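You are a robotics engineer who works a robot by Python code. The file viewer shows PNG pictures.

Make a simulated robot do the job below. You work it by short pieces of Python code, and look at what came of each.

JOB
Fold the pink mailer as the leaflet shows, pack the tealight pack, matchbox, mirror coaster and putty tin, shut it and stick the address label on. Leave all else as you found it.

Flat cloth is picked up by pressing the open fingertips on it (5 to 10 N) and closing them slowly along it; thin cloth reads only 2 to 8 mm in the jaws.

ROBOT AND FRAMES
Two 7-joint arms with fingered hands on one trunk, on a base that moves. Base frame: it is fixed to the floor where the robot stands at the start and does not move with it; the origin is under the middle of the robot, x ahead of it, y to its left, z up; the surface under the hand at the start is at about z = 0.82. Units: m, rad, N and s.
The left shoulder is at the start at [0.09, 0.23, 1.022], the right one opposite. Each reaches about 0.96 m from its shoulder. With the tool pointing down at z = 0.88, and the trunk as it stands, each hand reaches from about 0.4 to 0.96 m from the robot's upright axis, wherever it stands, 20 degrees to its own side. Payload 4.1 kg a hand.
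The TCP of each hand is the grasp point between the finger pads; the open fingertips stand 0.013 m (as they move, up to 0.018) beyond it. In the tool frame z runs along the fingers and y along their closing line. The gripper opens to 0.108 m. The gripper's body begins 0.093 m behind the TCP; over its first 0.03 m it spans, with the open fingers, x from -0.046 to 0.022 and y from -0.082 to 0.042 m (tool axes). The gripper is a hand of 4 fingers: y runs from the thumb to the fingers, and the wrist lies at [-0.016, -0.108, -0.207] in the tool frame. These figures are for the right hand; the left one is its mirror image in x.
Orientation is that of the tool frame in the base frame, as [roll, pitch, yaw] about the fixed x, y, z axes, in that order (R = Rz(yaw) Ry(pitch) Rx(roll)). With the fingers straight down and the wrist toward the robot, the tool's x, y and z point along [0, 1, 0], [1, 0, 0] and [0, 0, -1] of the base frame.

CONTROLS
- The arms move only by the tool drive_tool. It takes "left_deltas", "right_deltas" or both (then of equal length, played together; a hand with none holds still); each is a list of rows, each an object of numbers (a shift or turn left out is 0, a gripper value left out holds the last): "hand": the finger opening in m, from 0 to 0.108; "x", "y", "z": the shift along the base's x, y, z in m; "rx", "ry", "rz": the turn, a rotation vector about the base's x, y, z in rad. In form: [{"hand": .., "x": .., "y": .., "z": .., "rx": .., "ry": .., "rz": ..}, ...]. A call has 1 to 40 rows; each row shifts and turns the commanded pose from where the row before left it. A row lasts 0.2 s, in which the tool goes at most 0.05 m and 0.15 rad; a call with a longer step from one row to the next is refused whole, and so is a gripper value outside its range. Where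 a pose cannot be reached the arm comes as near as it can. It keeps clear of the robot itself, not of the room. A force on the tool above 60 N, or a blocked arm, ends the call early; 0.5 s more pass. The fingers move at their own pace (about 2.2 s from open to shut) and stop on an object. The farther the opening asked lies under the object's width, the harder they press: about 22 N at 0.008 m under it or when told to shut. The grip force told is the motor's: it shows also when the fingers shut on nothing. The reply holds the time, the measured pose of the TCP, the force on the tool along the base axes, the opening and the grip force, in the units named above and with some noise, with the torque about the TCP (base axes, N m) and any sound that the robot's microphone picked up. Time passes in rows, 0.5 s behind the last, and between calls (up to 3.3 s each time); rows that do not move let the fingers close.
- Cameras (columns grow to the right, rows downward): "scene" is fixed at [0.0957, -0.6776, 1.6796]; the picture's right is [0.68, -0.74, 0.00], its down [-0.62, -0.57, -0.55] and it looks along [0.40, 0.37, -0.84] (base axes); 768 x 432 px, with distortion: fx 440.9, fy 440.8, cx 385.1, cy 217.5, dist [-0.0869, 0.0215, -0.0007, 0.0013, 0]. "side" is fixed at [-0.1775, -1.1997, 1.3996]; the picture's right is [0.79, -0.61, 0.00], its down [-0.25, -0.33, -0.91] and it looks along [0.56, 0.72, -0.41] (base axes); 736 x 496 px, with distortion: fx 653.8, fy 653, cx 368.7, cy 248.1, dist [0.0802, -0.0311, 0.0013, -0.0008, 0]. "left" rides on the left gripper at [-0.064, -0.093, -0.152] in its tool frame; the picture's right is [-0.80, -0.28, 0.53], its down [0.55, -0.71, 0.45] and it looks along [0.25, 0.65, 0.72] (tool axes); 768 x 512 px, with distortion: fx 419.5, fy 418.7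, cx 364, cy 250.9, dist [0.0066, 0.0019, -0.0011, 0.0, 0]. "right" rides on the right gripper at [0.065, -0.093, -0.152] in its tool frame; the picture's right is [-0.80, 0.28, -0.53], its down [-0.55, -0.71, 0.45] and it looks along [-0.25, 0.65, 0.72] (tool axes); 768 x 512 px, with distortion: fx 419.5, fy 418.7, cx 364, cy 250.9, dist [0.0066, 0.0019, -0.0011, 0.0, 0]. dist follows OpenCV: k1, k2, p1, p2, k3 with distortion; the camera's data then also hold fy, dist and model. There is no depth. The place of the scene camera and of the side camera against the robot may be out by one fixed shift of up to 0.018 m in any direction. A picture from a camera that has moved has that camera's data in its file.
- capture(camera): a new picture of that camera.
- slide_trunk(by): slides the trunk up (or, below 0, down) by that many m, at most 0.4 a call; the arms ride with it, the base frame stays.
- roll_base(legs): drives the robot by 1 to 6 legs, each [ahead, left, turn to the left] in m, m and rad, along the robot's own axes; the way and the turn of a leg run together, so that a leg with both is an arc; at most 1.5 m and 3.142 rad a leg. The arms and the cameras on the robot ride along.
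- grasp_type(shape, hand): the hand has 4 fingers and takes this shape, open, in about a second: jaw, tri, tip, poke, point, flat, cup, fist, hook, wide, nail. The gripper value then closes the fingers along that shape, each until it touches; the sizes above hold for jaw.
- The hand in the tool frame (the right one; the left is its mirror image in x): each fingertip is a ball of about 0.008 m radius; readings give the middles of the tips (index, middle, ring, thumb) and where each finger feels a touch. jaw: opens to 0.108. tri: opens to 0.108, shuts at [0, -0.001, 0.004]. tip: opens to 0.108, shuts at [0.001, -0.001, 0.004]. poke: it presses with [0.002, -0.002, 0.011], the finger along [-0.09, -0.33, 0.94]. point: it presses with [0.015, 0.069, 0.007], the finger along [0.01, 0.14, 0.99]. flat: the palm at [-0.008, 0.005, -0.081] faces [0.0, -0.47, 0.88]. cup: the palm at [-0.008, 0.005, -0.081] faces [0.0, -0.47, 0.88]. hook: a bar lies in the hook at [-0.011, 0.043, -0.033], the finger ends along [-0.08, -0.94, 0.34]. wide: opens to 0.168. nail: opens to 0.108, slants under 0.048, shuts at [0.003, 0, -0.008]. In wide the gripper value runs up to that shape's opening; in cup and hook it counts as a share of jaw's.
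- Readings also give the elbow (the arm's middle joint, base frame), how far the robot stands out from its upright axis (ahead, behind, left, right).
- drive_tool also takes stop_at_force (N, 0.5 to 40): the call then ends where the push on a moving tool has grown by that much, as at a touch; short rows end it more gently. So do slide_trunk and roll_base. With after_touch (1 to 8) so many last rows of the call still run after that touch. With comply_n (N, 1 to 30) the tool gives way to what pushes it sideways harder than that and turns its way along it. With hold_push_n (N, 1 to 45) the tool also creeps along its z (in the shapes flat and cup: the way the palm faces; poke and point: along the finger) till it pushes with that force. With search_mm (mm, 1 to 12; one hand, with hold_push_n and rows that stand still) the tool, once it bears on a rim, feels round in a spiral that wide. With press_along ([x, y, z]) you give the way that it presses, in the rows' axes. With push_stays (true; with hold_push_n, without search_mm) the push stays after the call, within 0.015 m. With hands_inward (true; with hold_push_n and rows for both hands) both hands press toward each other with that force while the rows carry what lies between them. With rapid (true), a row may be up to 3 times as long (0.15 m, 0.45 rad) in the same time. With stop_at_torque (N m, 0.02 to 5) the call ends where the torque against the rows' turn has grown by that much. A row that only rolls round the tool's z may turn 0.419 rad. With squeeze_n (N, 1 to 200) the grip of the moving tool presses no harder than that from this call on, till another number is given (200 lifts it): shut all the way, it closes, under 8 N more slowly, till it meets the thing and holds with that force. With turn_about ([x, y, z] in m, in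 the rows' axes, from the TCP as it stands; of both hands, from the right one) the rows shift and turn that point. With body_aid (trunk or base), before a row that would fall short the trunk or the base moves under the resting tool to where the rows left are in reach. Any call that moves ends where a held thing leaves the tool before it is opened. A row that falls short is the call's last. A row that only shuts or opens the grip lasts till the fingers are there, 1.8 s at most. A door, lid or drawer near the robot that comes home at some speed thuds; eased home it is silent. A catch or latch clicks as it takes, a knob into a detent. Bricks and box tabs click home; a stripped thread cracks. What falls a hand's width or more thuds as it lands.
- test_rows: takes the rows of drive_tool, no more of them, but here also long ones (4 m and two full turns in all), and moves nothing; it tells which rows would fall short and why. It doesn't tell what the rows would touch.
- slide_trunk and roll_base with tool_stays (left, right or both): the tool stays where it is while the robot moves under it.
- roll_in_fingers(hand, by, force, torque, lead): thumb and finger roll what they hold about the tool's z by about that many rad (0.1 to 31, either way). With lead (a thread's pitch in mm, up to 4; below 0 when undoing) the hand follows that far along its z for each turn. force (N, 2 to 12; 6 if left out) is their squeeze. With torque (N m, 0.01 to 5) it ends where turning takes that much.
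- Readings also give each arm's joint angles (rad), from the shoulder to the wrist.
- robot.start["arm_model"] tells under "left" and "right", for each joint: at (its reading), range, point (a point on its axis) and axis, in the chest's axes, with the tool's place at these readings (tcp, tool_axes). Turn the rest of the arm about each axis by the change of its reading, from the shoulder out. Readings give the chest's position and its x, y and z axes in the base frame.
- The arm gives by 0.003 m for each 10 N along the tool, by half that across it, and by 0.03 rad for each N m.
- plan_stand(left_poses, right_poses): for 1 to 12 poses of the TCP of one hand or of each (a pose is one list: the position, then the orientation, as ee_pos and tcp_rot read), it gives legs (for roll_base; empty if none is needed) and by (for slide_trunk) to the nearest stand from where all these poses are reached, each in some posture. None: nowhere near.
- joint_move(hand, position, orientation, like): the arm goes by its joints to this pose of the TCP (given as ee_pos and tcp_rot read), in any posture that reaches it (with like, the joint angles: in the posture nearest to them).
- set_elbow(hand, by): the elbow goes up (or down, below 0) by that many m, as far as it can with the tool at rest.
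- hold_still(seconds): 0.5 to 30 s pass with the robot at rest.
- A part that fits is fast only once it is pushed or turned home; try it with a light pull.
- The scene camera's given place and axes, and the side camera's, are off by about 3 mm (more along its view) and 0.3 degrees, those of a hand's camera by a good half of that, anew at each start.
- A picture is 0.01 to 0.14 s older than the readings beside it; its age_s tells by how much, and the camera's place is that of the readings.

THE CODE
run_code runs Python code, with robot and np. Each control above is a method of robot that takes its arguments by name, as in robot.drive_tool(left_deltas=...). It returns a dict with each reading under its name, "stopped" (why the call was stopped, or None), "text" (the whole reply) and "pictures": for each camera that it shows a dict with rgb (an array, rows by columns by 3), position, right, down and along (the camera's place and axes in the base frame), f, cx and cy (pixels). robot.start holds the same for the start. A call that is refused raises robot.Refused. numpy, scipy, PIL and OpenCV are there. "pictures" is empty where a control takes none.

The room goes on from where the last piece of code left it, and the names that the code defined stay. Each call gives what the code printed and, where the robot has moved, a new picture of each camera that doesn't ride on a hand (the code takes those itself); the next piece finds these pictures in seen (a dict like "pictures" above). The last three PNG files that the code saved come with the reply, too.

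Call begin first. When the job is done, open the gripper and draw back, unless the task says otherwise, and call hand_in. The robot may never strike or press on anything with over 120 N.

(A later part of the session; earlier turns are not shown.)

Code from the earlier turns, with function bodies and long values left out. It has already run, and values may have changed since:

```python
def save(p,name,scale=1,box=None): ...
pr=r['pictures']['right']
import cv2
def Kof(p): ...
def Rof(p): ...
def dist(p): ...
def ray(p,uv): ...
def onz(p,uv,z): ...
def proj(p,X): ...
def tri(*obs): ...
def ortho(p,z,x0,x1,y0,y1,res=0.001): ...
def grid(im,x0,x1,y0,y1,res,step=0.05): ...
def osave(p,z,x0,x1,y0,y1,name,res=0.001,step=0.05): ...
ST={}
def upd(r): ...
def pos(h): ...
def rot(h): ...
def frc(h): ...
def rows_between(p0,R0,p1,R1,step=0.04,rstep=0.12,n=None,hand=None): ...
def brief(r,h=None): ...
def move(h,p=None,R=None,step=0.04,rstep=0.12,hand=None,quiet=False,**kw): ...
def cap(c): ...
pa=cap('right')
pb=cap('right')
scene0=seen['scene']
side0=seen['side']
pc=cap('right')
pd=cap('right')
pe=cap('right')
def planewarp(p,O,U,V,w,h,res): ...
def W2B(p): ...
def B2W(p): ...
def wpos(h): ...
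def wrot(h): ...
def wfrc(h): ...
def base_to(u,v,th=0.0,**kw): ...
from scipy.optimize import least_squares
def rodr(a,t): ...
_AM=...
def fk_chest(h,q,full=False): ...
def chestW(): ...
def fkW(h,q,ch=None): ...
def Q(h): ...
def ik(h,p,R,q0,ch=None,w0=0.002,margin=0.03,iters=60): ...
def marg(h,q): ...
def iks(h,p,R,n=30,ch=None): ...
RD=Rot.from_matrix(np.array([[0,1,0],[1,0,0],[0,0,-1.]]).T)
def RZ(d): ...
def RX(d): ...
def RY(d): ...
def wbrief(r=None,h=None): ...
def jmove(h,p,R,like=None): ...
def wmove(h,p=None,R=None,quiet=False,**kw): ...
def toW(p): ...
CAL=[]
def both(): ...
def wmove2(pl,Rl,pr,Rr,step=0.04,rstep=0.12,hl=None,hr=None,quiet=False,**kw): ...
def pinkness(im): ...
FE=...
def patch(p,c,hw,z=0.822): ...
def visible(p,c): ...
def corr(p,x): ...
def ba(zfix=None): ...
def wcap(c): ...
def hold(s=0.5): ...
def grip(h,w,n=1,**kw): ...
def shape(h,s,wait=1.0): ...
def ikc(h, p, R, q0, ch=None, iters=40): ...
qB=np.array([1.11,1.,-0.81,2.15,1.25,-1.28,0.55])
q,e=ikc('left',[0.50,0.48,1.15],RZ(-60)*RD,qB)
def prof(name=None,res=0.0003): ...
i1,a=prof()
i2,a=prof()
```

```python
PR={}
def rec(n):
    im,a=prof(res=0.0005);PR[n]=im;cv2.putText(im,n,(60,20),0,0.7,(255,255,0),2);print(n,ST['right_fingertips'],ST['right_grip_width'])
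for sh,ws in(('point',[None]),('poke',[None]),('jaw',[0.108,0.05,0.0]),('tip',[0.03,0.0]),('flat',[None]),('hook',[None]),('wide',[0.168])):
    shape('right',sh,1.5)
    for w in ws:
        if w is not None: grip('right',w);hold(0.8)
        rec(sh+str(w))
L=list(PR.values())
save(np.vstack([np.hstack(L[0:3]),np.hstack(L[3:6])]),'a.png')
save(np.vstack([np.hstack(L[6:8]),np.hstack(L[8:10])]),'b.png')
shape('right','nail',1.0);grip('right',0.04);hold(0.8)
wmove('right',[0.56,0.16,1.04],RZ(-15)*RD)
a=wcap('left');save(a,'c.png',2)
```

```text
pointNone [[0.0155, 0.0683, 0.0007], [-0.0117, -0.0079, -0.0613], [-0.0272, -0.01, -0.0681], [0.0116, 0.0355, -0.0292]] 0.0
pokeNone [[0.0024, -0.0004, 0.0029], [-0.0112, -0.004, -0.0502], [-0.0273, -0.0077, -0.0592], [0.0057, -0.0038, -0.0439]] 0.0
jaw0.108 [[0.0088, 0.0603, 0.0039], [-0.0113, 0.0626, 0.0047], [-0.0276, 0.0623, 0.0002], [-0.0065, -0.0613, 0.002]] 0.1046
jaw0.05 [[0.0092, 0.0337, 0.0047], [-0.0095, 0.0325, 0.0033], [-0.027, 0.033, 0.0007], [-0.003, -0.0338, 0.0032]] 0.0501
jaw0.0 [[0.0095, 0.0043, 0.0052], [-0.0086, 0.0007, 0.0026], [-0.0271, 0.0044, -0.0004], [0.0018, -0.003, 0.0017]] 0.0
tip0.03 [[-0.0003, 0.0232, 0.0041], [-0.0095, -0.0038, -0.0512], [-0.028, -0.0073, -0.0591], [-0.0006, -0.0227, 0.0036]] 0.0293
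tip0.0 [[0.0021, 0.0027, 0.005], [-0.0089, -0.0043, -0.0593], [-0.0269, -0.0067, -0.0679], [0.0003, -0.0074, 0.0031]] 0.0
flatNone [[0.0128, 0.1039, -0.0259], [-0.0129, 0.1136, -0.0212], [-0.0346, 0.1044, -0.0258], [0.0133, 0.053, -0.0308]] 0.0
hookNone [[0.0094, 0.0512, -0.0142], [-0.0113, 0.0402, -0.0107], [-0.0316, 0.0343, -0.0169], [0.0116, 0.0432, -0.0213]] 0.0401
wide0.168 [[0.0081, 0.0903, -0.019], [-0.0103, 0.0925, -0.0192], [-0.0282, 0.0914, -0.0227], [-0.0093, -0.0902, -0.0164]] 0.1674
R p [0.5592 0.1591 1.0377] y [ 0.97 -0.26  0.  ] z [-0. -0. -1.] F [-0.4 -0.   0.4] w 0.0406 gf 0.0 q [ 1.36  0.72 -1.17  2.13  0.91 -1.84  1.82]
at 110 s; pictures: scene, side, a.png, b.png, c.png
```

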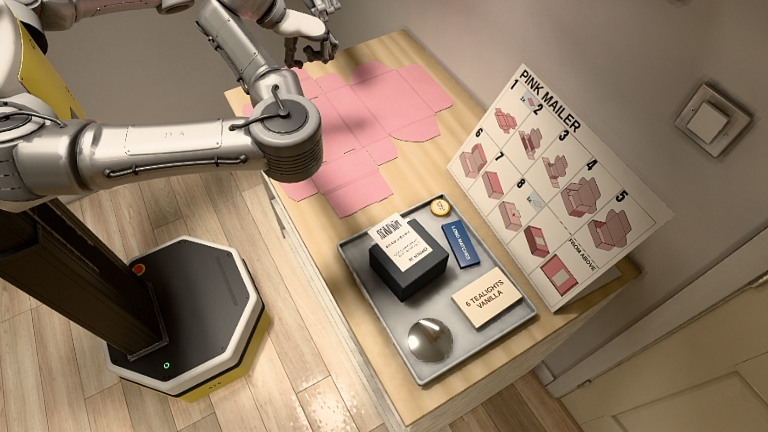

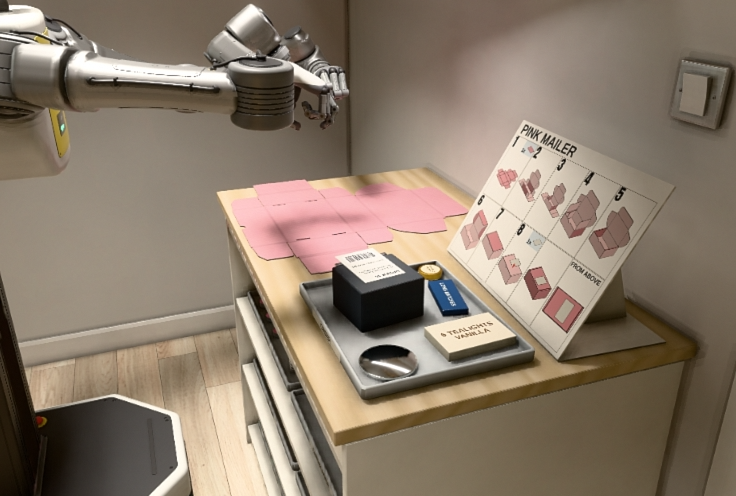

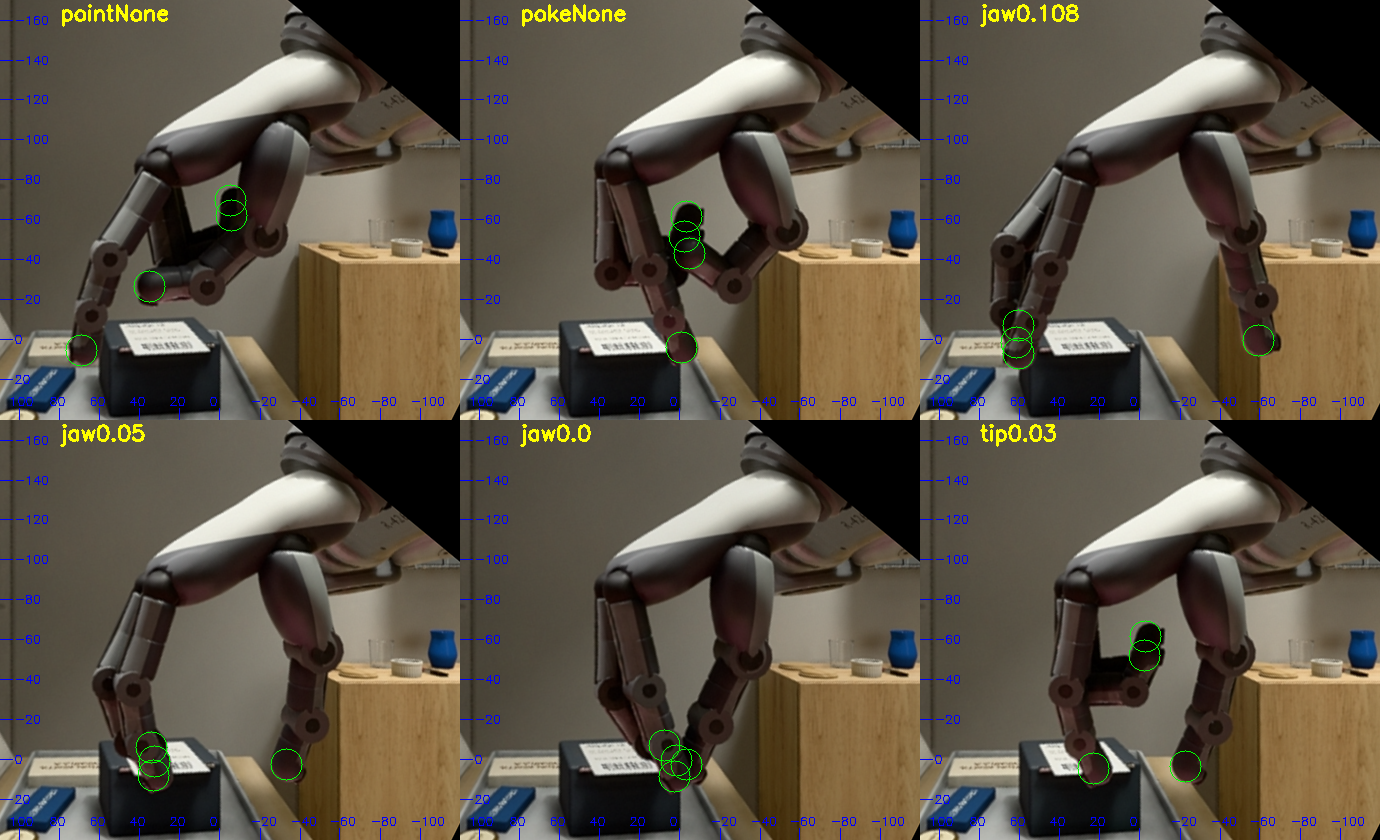

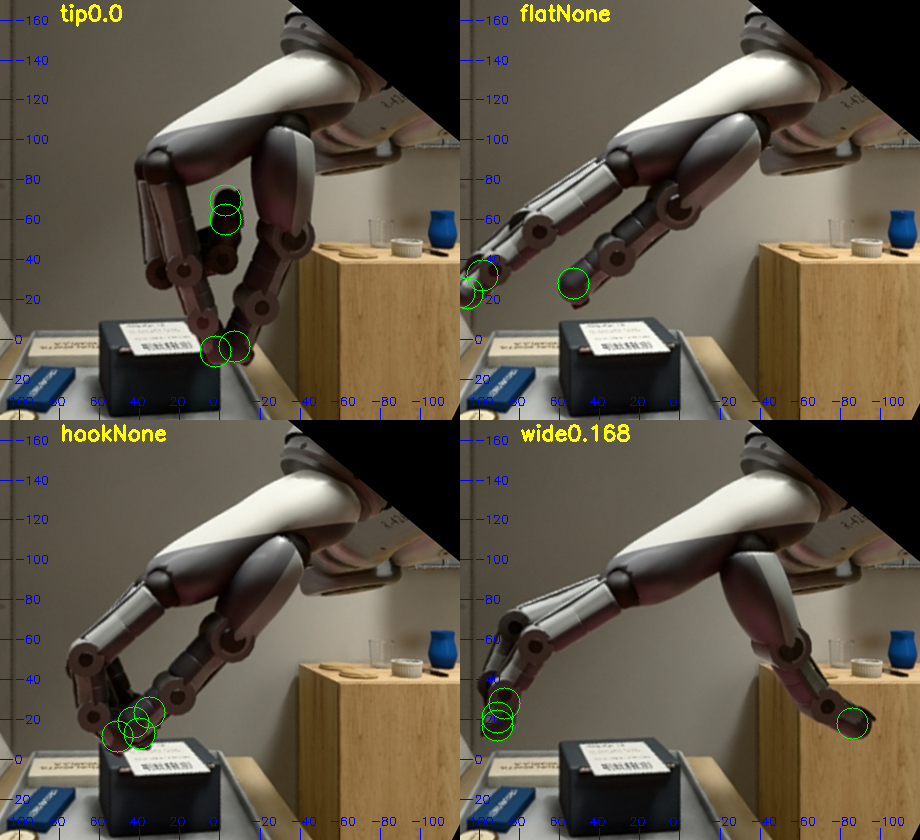

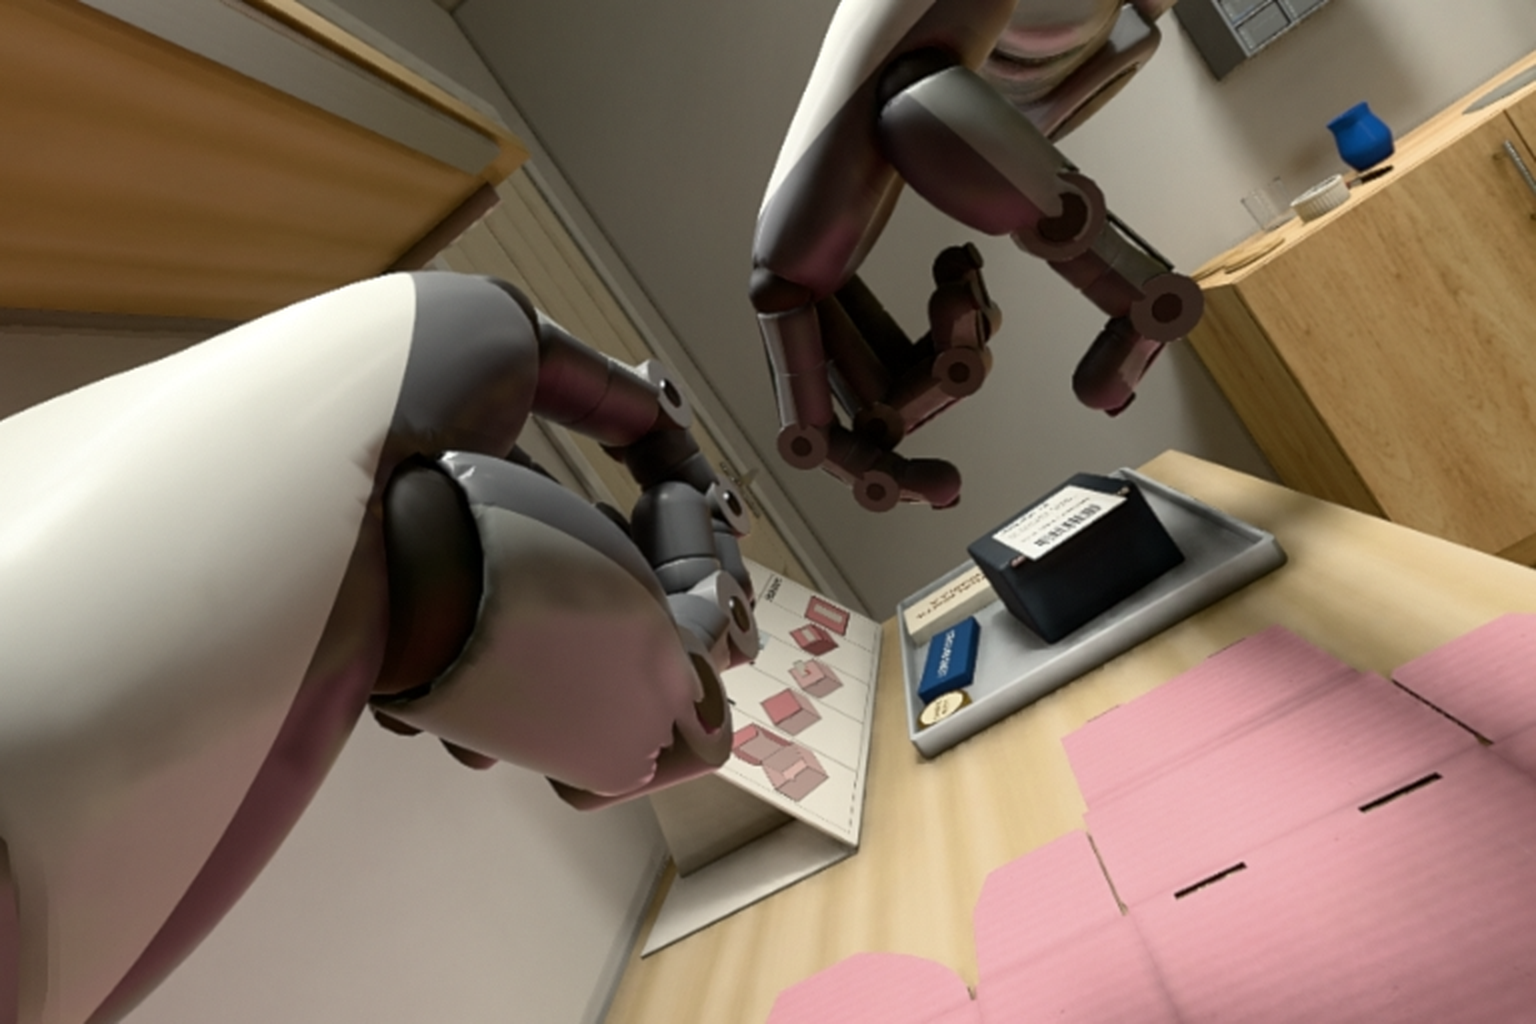

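```python
def tips(h):
    return wpos(h)+np.array(ST[h+'_fingertips'])@wrot(h).as_matrix().T
r=wmove2([0.55,0.36,1.02],RZ(-90)*RD,[0.62,-0.05,1.02],RZ(60)*RD)
shape('left','poke',0.5);shape('right','poke',1.5)
r=wmove2([0.55,0.22,0.86],RZ(-90)*RD,[0.70,-0.05,0.86],RZ(60)*RD)
def touch(h,d,f=2.0,step=0.003,**kw):
    d=np.array(d,float);n=int(np.ceil(np.linalg.norm(d)/step));b=W2B(d)/n
    r=upd(robot.drive_tool(**{h+'_deltas':[dict(x=float(b[0]),y=float(b[1]),z=float(b[2]))]*n},stop_at_force=f,**kw))
    return r
r=touch('left',[0,0,-0.035]);wbrief(r,'left');hold(1);print(tips('left')[0],wfrc('left'),ST['left_fingertips'][0])
r=touch('right',[0,0,-0.035]);wbrief(r,'right');hold(1);print(tips('right')[0],wfrc('right'),ST['right_fingertips'][0])
print(r['text'])
```

```text
L p [0.5502 0.3616 1.022 ] y [ 0. -1.  0.] z [-0. -0. -1.] F [-0.4 -0.2  0. ] w 0.0 gf 0.1 q [ 1.11  0.98 -0.79  1.87  1.82 -1.29 -0.52]
R p [ 0.6198 -0.0498  1.0196] y [ 0.51  0.86 -0.  ] z [-0.  0. -1.] F [ 0.  -0.4  0.3] w 0.0406 gf 0.0 q [ 1.16  1.22 -0.98  1.77  1.76 -1.03 -0.28]
L p [0.5485 0.2195 0.8589] y [-0.   -1.   -0.01] z [ 0.    0.01 -1.  ] F [ 0.2 -0.3 -0.4] w 0.0 gf 0.0 q [ 1.03  0.64 -1.03  1.76  1.45 -1.08 -0.42]
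R p [ 0.7003 -0.048   0.8617] y [0.51 0.86 0.  ] z [-0.  0. -1.] F [ 0.7  0.  -0.4] w 0.0001 gf 0.0 q [ 1.08  0.92 -1.06  1.32  1.72 -0.92 -0.58]
L p [0.5499 0.2176 0.8349] y [-0.   -1.   -0.01] z [ 0.    0.01 -1.  ] F [ 0.2 -0.2  0.3] w 0.0 gf 0.0 q [ 1.    0.62 -1.05  1.73  1.42 -1.05 -0.44]
STOPPED stopped in row 11 (left hand): the force on the tool changed by as much as was asked; the commanded pose now lies on the row's line, as far along as the tool got
  >> left_touch: [[-0.0046, 0.0048, 0.0116], -, -, -]
[0.5451 0.2172 0.8322] [0.038  0.5372 1.6   ] [-0.0039, 0.0012, 0.0034]
R p [ 0.6996 -0.0475  0.8327] y [0.51 0.86 0.  ] z [-0.  0. -1.] F [0.1 0.3 1.1] w 0.0001 gf 0.0 q [ 1.04  0.89 -1.06  1.28  1.71 -0.9  -0.62]
STOPPED stopped in row 12 (right hand): the force on the tool changed by as much as was asked; the commanded pose now lies on the row's line, as far along as the tool got
  >> right_touch: [[0.0046, 0.0041, 0.0122], -, -, -]
[ 0.6987 -0.0456  0.8288] [-0.6741 -0.8459  1.6   ] [0.0017, 0.0016, 0.0042]
time_s: 128.3
left_ee_pos: [0.589, 0.0405, 0.8356]
left_tcp_rot: [-3.136, 0.002, -0.31]
left_contact_force: [0.7, -0.2, 0.1]
left_wrist_torque: [0.02, 0.01, -0.01]
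left_grip_width: 0.0
left_finger_force: 0.1
left_shape: poke
left_fingertips: [[-0.0015, 0.0007, 0.0027], [0.0112, -0.0048, -0.051], [0.0272, -0.0084, -0.0604], [-0.0062, -0.0038, -0.0434]]
left_joint angles: [1.0, 0.618, -1.052, 1.726, 1.424, -1.054, -0.443]
left_elbow: [0.5177, 0.4669, 1.0503]
right_ee_pos: [0.6518, -0.2586, 0.8327]
right_tcp_rot: [3.14, -0.002, 2.301]
right_contact_force: [0.2, 0.3, 1.1]
right_wrist_torque: [0.01, -0.02, -0.01]
right_grip_width: 0.0001
right_finger_force: 0.0
right_shape: poke
right_fingertips: [[0.0021, 0.0, 0.0027], [-0.0103, -0.0039, -0.0507], [-0.0259, -0.0079, -0.0591], [0.0053, -0.0028, -0.0439]]
right_touch: [[0.0046, 0.0041, 0.0122], -, -, -]
right_joint angles: [1.038, 0.888, -1.056, 1.283, 1.707, -0.899, -0.618]
right_elbow: [0.2416, -0.3364, 1.1072]
right joints allow a turn about the tool's z of: [3.142, -0.698]
trunk travel left (down, up): [-0.698, 0.242]
robot x, y, heading: [0.011, 0.2199, -0.302]
stands out: [0.815, 0.289, 0.453, 0.539]
chest position: [0.0169, 0.2196, 1.1908]
chest axes: [[0.9544, -0.2984, -0.0048], [0.2984, 0.9544, 0.0007], [0.0043, -0.0021, 1.0]]
stopped in row 12 (right hand): the force on the tool changed by as much as was asked; the commanded pose now lies on the row's line, as far along as the tool got
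at 129 s; pictures: scene, side
```

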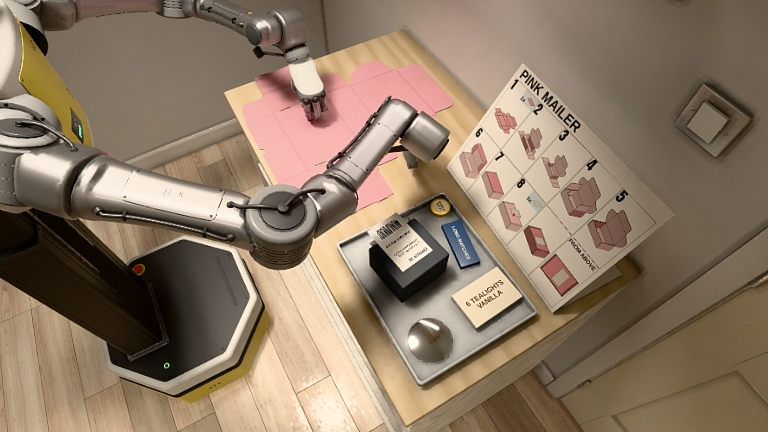

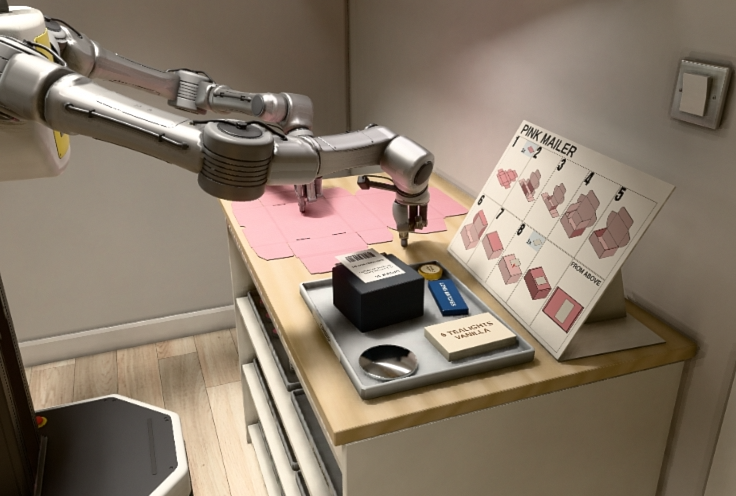

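```python
r=wmove('right',[0.66,-0.02,0.93]);r=wmove('right',[0.55,-0.03,1.0],RZ(45)*RD)
xb=ba(0.8233);CORR={'left':xb[:6],'right':xb[6:12]}
ZT=0.8205;ZB=0.8233
nf=len(FE)
CC=[corr(corr(p,CORR[p['cam']]),xb[13+2*nf+6*i:19+2*nf+6*i]) for i,p in enumerate(CAL[:8])]
osave(CC[5],ZB,0.38,0.73,-0.12,0.2,'a.png',res=0.00028,step=0.02)
osave(CC[4],ZB,0.38,0.73,0.16,0.48,'b.png',res=0.00028,step=0.02)
osave(CC[0],ZB,0.68,0.96,0.03,0.39,'c.png',res=0.00028,step=0.02)
```

```text
R p [ 0.6597 -0.0215  0.9288] y [0.51 0.86 0.  ] z [-0.  0. -1.] F [ 0.5 -0.5  0. ] w 0.0001 gf 0.0 q [ 1.1   1.04 -1.05  1.61  1.65 -0.94 -0.34]
  >> left_touch: [[-0.0044, 0.0042, 0.0123], -, -, -]
R p [ 0.5507 -0.0297  1.    ] y [ 0.71  0.71 -0.  ] z [-0. -0. -1.] F [ 0.3  0.4 -1. ] w 0.0001 gf 0.0 q [ 1.05  1.35 -1.01  2.15  1.38 -0.91  0.31]
  >> left_touch: [[-0.0054, 0.0032, 0.0115], -, -, -]
rms 0.4091620545967844 L [-0.0002 -0.0005  0.0009  0.0001  0.0016 -0.0024] R [ 0.      0.0024 -0.0026 -0.0015 -0.0005 -0.0002] z 0.8232942654140322
at 132 s; pictures: scene, side, a.png, b.png, c.png
```

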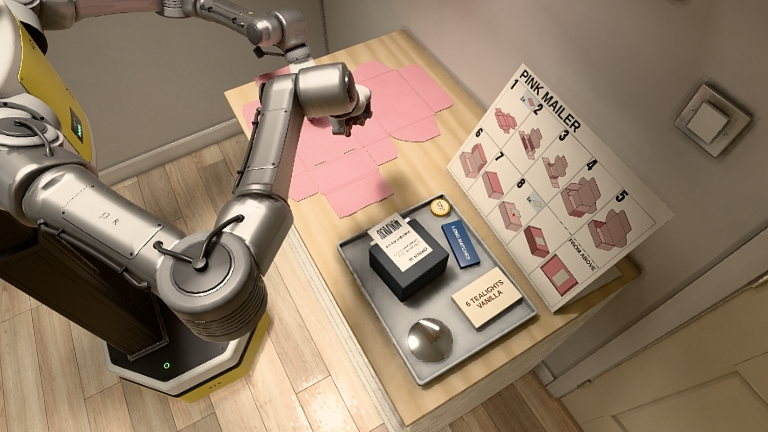

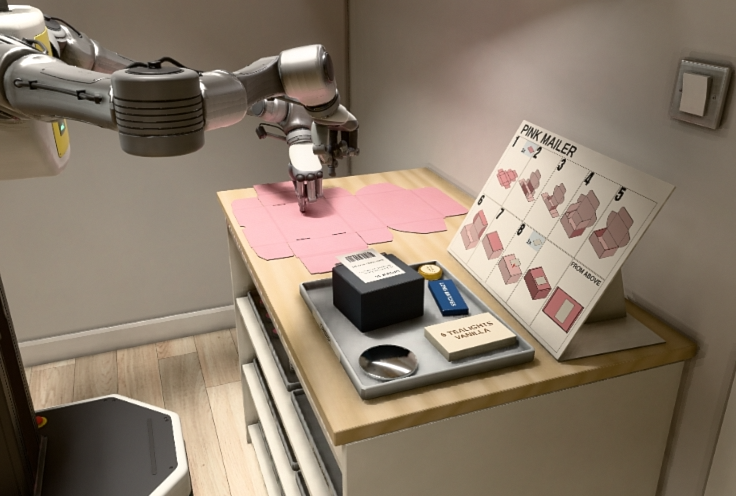

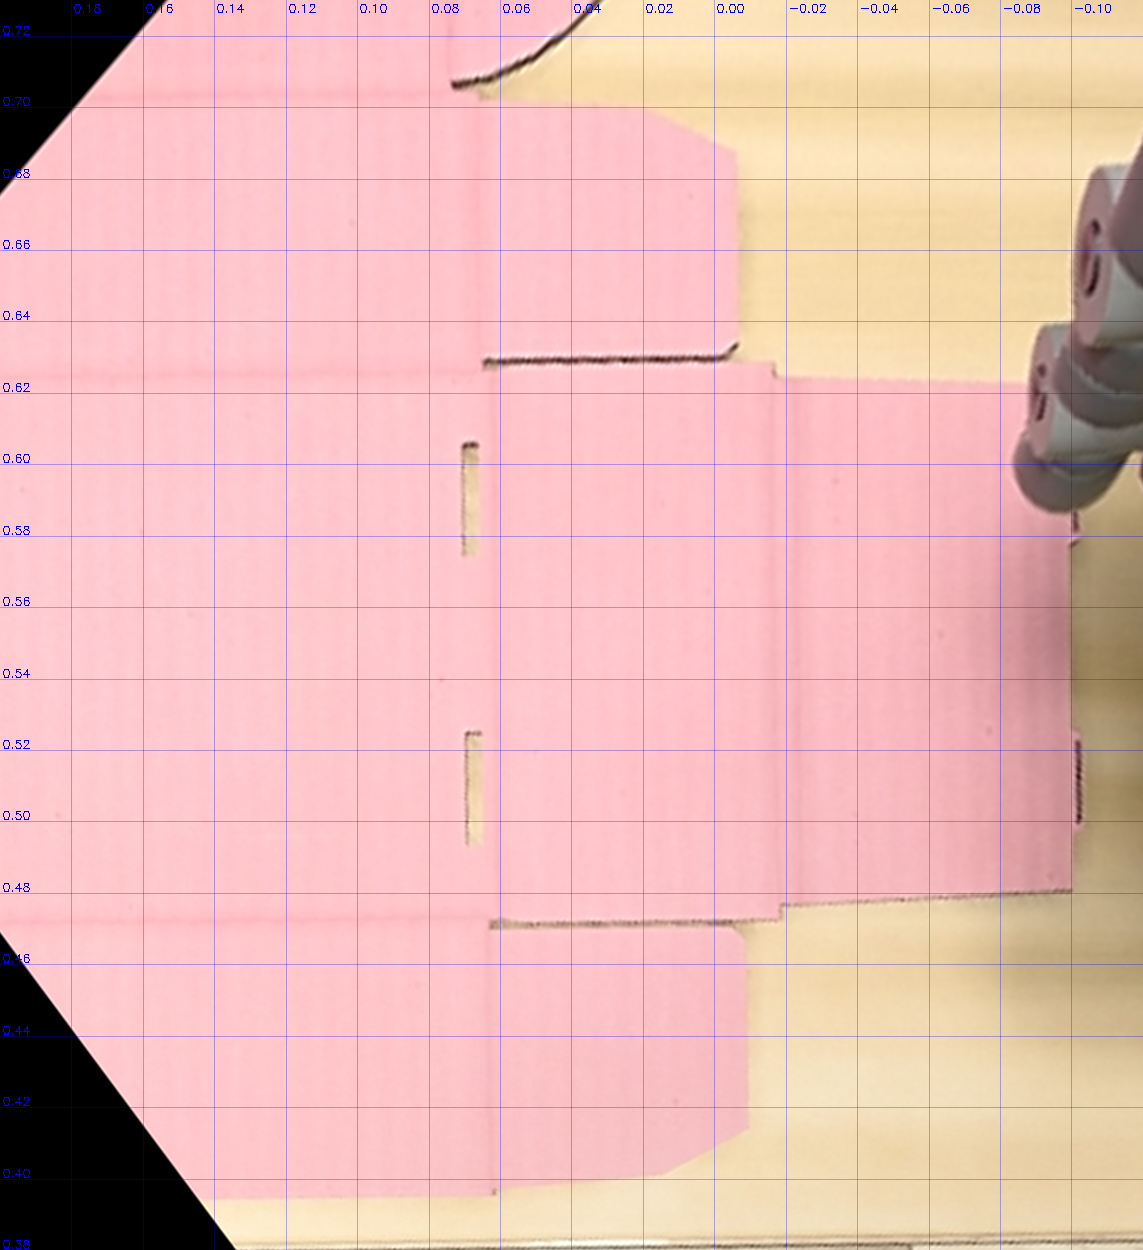

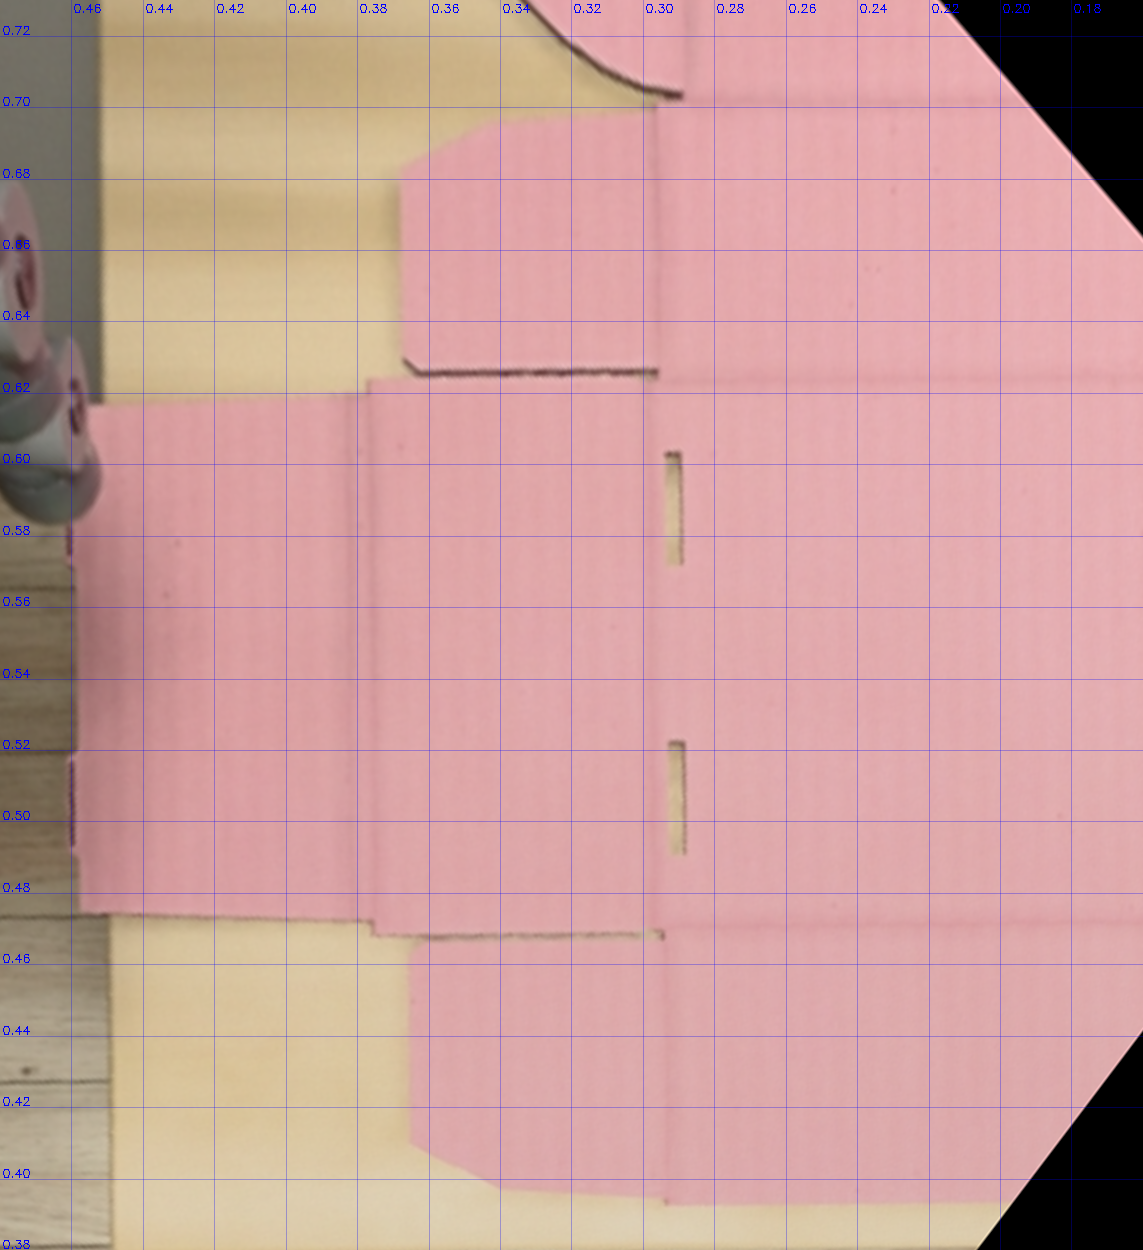

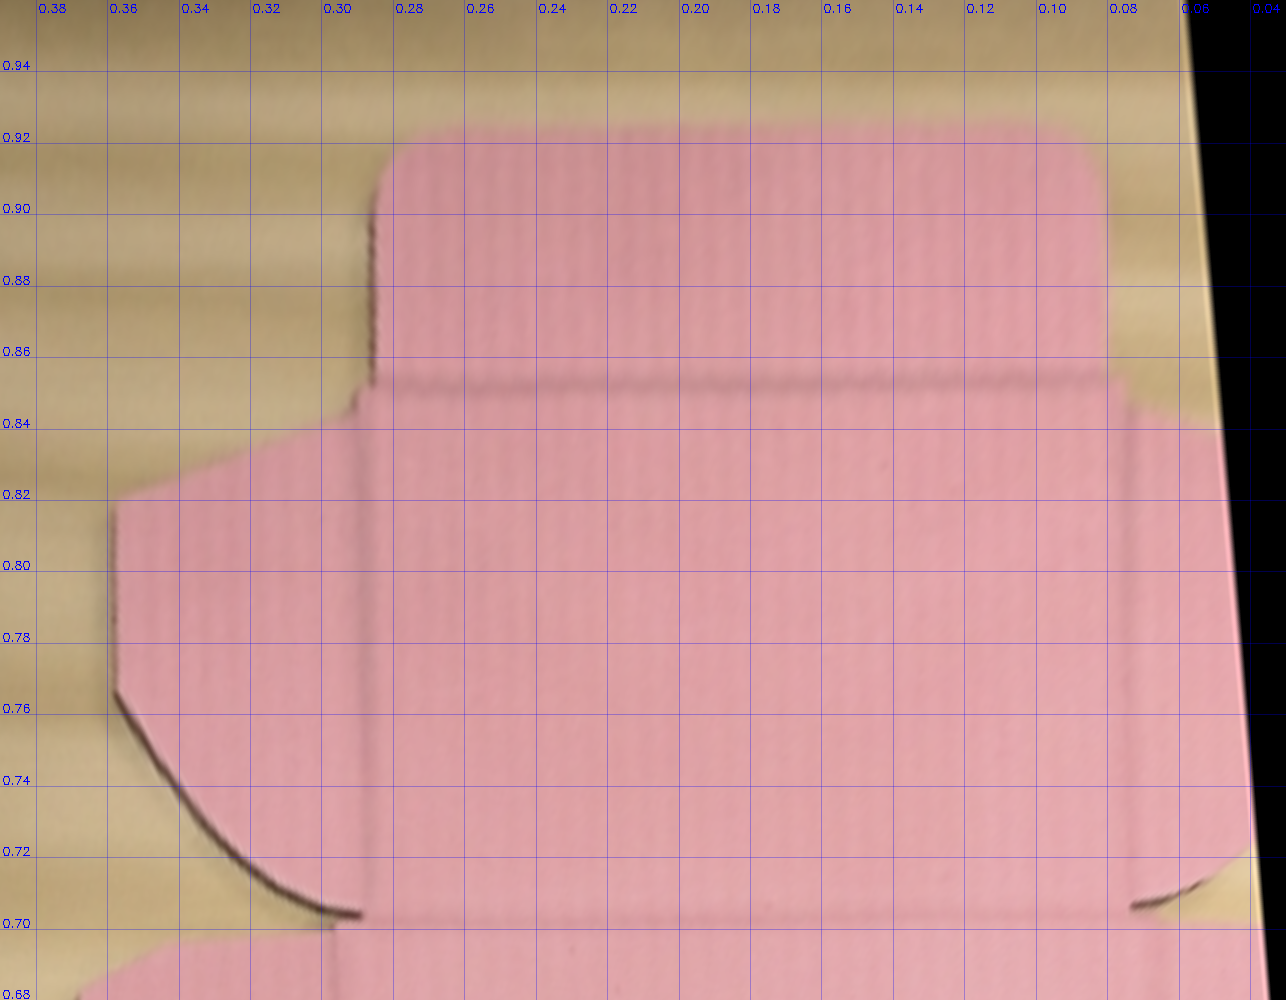

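```python
A_=0.0767;B_=0.1172;HF=0.078;HB=0.0777;BE=0.116;HO=0.079;HS=0.0062;HI=0.0767;LD=0.150;BL=0.107
M=dict(u=0.5487,v=0.1797,yaw=0.58,z=ZB,F=0,Bk=0,eFL=0,eFR=0,eBL=0,eBR=0,oL=0,oR=0,iL=0,iR=0,lid=0,wL=0,wR=0,T=0)
def fold(fr,o,d,ang):
    # fr=(O,X,Y,N) parent frame; hinge at parent's 2D point o, child extends along 2D dir d; child frame: X outward, Y along the hinge, N inner normal
    O,X,Y,N=fr;O2=O+o[0]*X+o[1]*Y;D=d[0]*X+d[1]*Y;a=np.radians(ang)
    X2=np.cos(a)*D+np.sin(a)*N;N2=-np.sin(a)*D+np.cos(a)*N
    Y2=Y if d[1]==0 else X
    return (O2,X2,Y2,N2)
EAR=[(0,0.003),(0.067,0.003),(0.072,0.007),(0.072,0.06),(0.047,0.074),(0,0.076)]
WING=[(0,0.003),(0.012,0.005),(0.026,0.012),(0.040,0.024),(0.053,0.04),(0.07,0.065),(0.07,0.119),(0,0.144)]
def frames(m):
    y=np.radians(m['yaw']);fr={}
    b=fr['base']=(np.array([m['u'],m['v'],m['z']]),np.array([np.cos(y),np.sin(y),0]),np.array([-np.sin(y),np.cos(y),0]),np.array([0,0,1.]))
    fr['F']=fold(b,(-A_,0),(-1,0),m['F']);fr['Bk']=fold(b,(A_,0),(1,0),m['Bk'])
    fr['lid']=fold(fr['Bk'],(HB,0),(1,0),m['lid']);fr['T']=fold(fr['lid'],(LD,0),(1,0),m['T'])
    for s,n in((1,'L'),(-1,'R')):
        fr['eF'+n]=fold(fr['F'],(0,s*BE),(0,s),m['eF'+n]);fr['eB'+n]=fold(fr['Bk'],(0,s*BE),(0,s),m['eB'+n])
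        fr['o'+n]=fold(b,(0,s*B_),(0,s),m['o'+n]);fr['s'+n]=fold(fr['o'+n],(HO,0),(1,0),m['i'+n]/2);fr['i'+n]=fold(fr['s'+n],(HS,0),(1,0),m['i'+n]/2)
        fr['w'+n]=fold(fr['lid'],(0,s*BL),(0,s),m['w'+n])
    return fr
def rect(h,w,w2=None): w2=w2 or w;return [(0,-w),(h,-w2),(h,w2),(0,w)]
POLY={'base':[(-A_,-B_),(A_,-B_),(A_,B_),(-A_,B_)],'F':[(0,-BE),(HF,-BE),(HF,-0.012),(HF-0.012,0),(HF,0.012),(HF,BE),(0,BE)],'Bk':rect(HB,BE),'lid':rect(LD,BL),'T':[(0,-0.103),(0.054,-0.103),(0.068,-0.097),(0.0735,-0.083),(0.0735,0.083),(0.068,0.097),(0.054,0.103),(0,0.103)]}
for n in 'LR':
    POLY['eF'+n]=EAR;POLY['eB'+n]=EAR;POLY['o'+n]=rect(HO,0.078);POLY['s'+n]=rect(HS,0.074);POLY['i'+n]=rect(HI,0.074,0.0712);POLY['w'+n]=WING
def P3(m,name,x,y,n=0):
    O,X,Y,N=frames(m)[name];return O+x*X+y*Y+n*N
def polys(m):
    fr=frames(m);out={k:np.array([fr[k][0]+x*fr[k][1]+y*fr[k][2] for x,y in v]) for k,v in POLY.items()}
    O,X,Y,N=fr['base']
    for sa in(1,-1):
        for sb in(1,-1): out['slot%d%d'%(sa,sb)]=np.array([O+(sa*0.0405+da)*X+(sb*0.1115+db)*Y for da,db in((-.0155,-.0025),(.0155,-.0025),(.0155,.0025),(-.0155,.0025))])
    return out
def overlay(p,m=None,scale=1.5,box=None,col=(0,160,255),ticks=True):
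    m=m or M;im=cv2.resize(p['rgb'],None,fx=scale,fy=scale,interpolation=cv2.INTER_CUBIC);ov=im.copy()
    for k,P in polys(m).items():
        P=np.vstack([P,P[:1]]);pts=np.vstack([np.linspace(P[i],P[i+1],8) for i in range(len(P)-1)])
        c=(pts-p['position'])@Rof(p).T;ok=(c[:,2]>0.02)&(np.hypot(c[:,0],c[:,1])<1.6*c[:,2])
        uv=(proj(p,pts)+0.5)*scale-0.5
        for i in range(len(pts)-1):
            if ok[i] and ok[i+1]: cv2.line(ov,tuple(np.round(uv[i]*16).astype(int)),tuple(np.round(uv[i+1]*16).astype(int)),col,1,cv2.LINE_AA,4)
    im=cv2.addWeighted(ov,0.6,im,0.4,0)
    if ticks:
        st=50 if scale<2.5 else 20
        x0,y0=(box[0],box[1]) if box else (0,0)
        for x in range(0,p['rgb'].shape[1],st): cv2.line(im,(int((x+.5)*scale),int(y0*scale)),(int((x+.5)*scale),int(y0*scale)+8),(255,255,0),1);cv2.putText(im,str(x),(int(x*scale)+2,int(y0*scale)+18),0,0.4,(255,255,0),1)
        for y in range(0,p['rgb'].shape[0],st): cv2.line(im,(int(x0*scale),int((y+.5)*scale)),(int(x0*scale)+8,int((y+.5)*scale)),(255,255,0),1);cv2.putText(im,str(y),(int(x0*scale)+10,int(y*scale)+4),0,0.4,(255,255,0),1)
    if box: im=im[int(box[1]*scale):int(box[3]*scale),int(box[0]*scale):int(box[2]*scale)]
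    return im
# fixed cameras: points picked in the 4x crops
scW=toW(scene0);sdW=toW(side0)
def c4(x,y,x0,y0): return (x/4+x0-0.5,y/4+y0-0.5)
pts=[(('iL',HI,-0.0712),(178,272),(214,142)),(('iL',HI,0.0712),(356,209),(421,118)),(('iR',HI,-0.0712),(522,831),(445,494)),(('iR',HI,0.0712),(734,734),None),(('wR',0.07,0.119),(921,497),(988,320)),(('wR',0.07,0.065),(856,525),(895,332)),(('base',-0.0405,0.1115),(303,396),(316,219)),(('base',0.0405,0.1115),(409,356),(446,203)),(('base',-0.0405,-0.1115),(441,614),(412,356)),(('base',0.0405,-0.1115),(558,565),(557,334)),(('eFR',0.047,0.074),(315,744),(230,428)),(('eFR',0.072,0.06),(351,765),(269,440)),(('wL',0.07,0.119),(660,201),(754,130)),(('T',0,-0.103),(901,409),(976,267))]
for cam,p,k,off in(('scene',scW,1,(210,10)),('side',sdW,2,(200,150))):
    X=np.array([P3(M,*q[0]) for q in pts if q[k]]);UV=np.array([c4(*q[k],*off) for q in pts if q[k]])
    f=lambda x:np.r_[((proj(corr(p,x),X)-UV)/0.4).ravel(),x[:3]/0.015,x[3:]/0.005]
    s=least_squares(f,np.zeros(6),x_scale=0.001);CORR[cam]=s.x;print(cam,s.x,np.abs(s.fun).max(),corr(p,s.x)['position']-p['position'])
def fx(c,p=None): return corr(toW(p or seen[c]),CORR[c])
save(overlay(fx('scene',scene0),scale=4,box=(210,10,490,240)),'a.png')
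save(np.hstack([overlay(CC[6],scale=1),overlay(CC[7],scale=1)]),'b.png')
```

```text
scene [ 0.0035  0.0131  0.0093 -0.0058  0.0025 -0.0065] 1.9870534565700382 [ 0.0002 -0.0068 -0.015 ]
side [ 0.0098  0.006  -0.0062 -0.0045 -0.0035  0.0022] 2.3894072660820598 [ 0.0065 -0.011  -0.0029]
at 132 s; pictures: a.png, b.png
```

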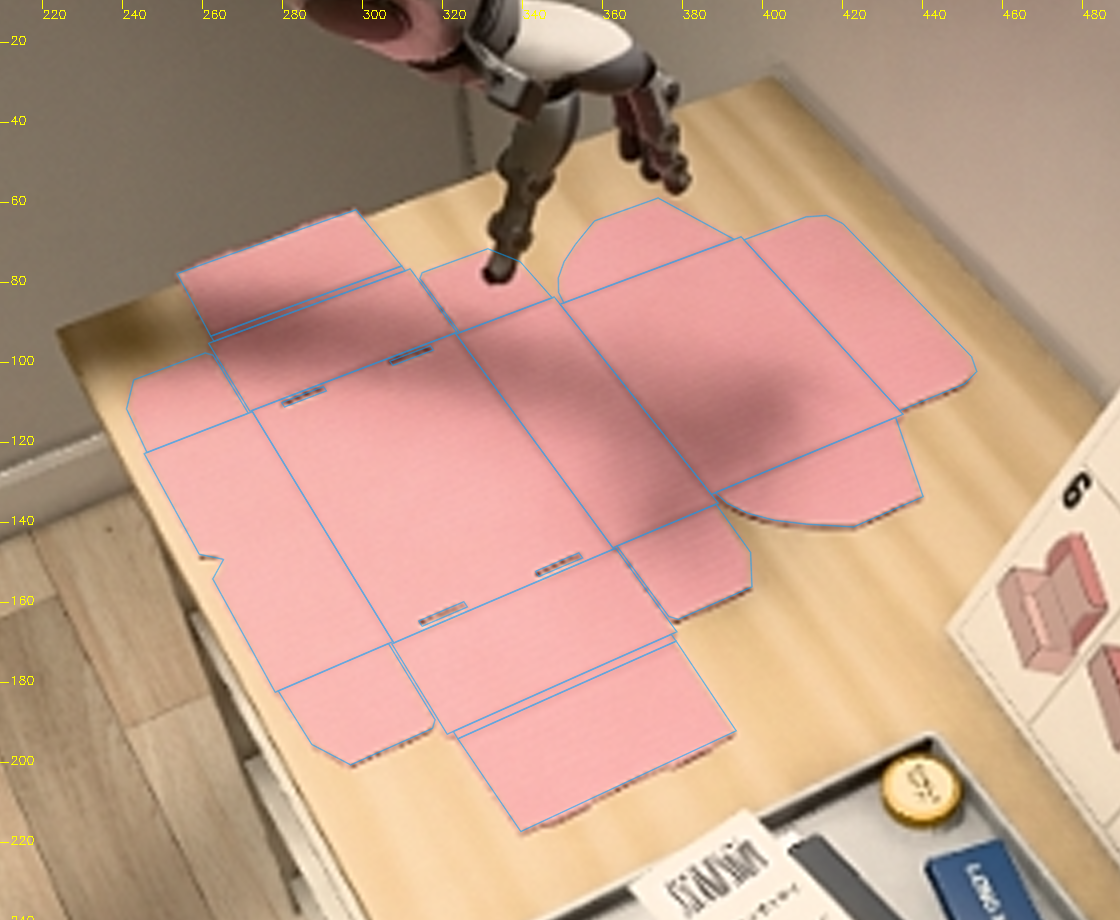

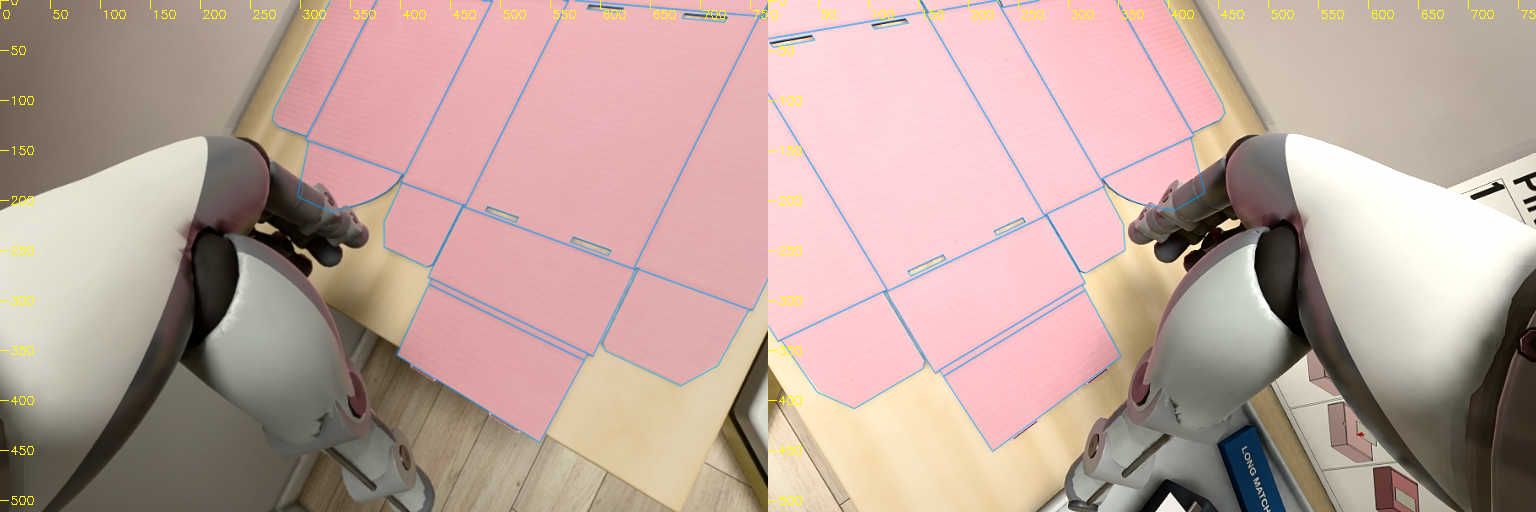

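```python
def rc(p): return corr(toW(p),CORR['right'])
Pr,Pa,Pb,Pc,Pd,Pe=[rc(x) for x in(pr,pa,pb,pc,pd,pe)]
S1=fx('scene',scene0);S2=fx('side',side0)
def s15(x,y): return ((x+.5)/1.5-.5,(y+.5)/1.5-.5)
print('leaf BL',tri((Pr,(187,134)),(Pa,s15(173,218)),(Pb,s15(38,66))), tri((S1,(447,167)),(S2,(447,249.5))))
print('leaf BR',tri((Pa,s15(487,584)),(Pb,s15(358,437))),tri((S1,(553,312.5)),(S2,(558,360))))
print('leaf TR',tri((Pb,s15(620,194)),(S2,(675,187))),tri((S1,(675,214)),(S2,(675,187))))
print('leaf TL',tri((S1,(523,63)),(S2,(524,121))))
save(np.hstack([overlay(Pr,scale=2,box=(0,150,400,512)),overlay(Pa,scale=2,box=(0,150,400,512))]),'a.png')
save(np.hstack([overlay(S1,scale=4,box=(330,185,545,395))[:720],overlay(S2,scale=4,box=(290,230,470,410))]),'b.png')
```

```text
leaf BL (array([ 0.7726, -0.0961,  0.8258]), [0.001, 0.0015, 0.0008]) (array([ 0.7749, -0.0982,  0.8261]), [0.0001, 0.0001])
leaf BR (array([ 0.7542, -0.5152,  0.8235]), [0.0005, 0.0005]) (array([ 0.7534, -0.5178,  0.8265]), [0.0011, 0.0011])
leaf TR (array([ 0.9079, -0.5205,  1.0832]), [0.0017, 0.0017]) (array([ 0.9035, -0.5244,  1.0857]), [0.0014, 0.0014])
leaf TL (array([ 0.9259, -0.1035,  1.0835]), [0.0005, 0.0005])
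at 132 s; pictures: a.png, b.png
```

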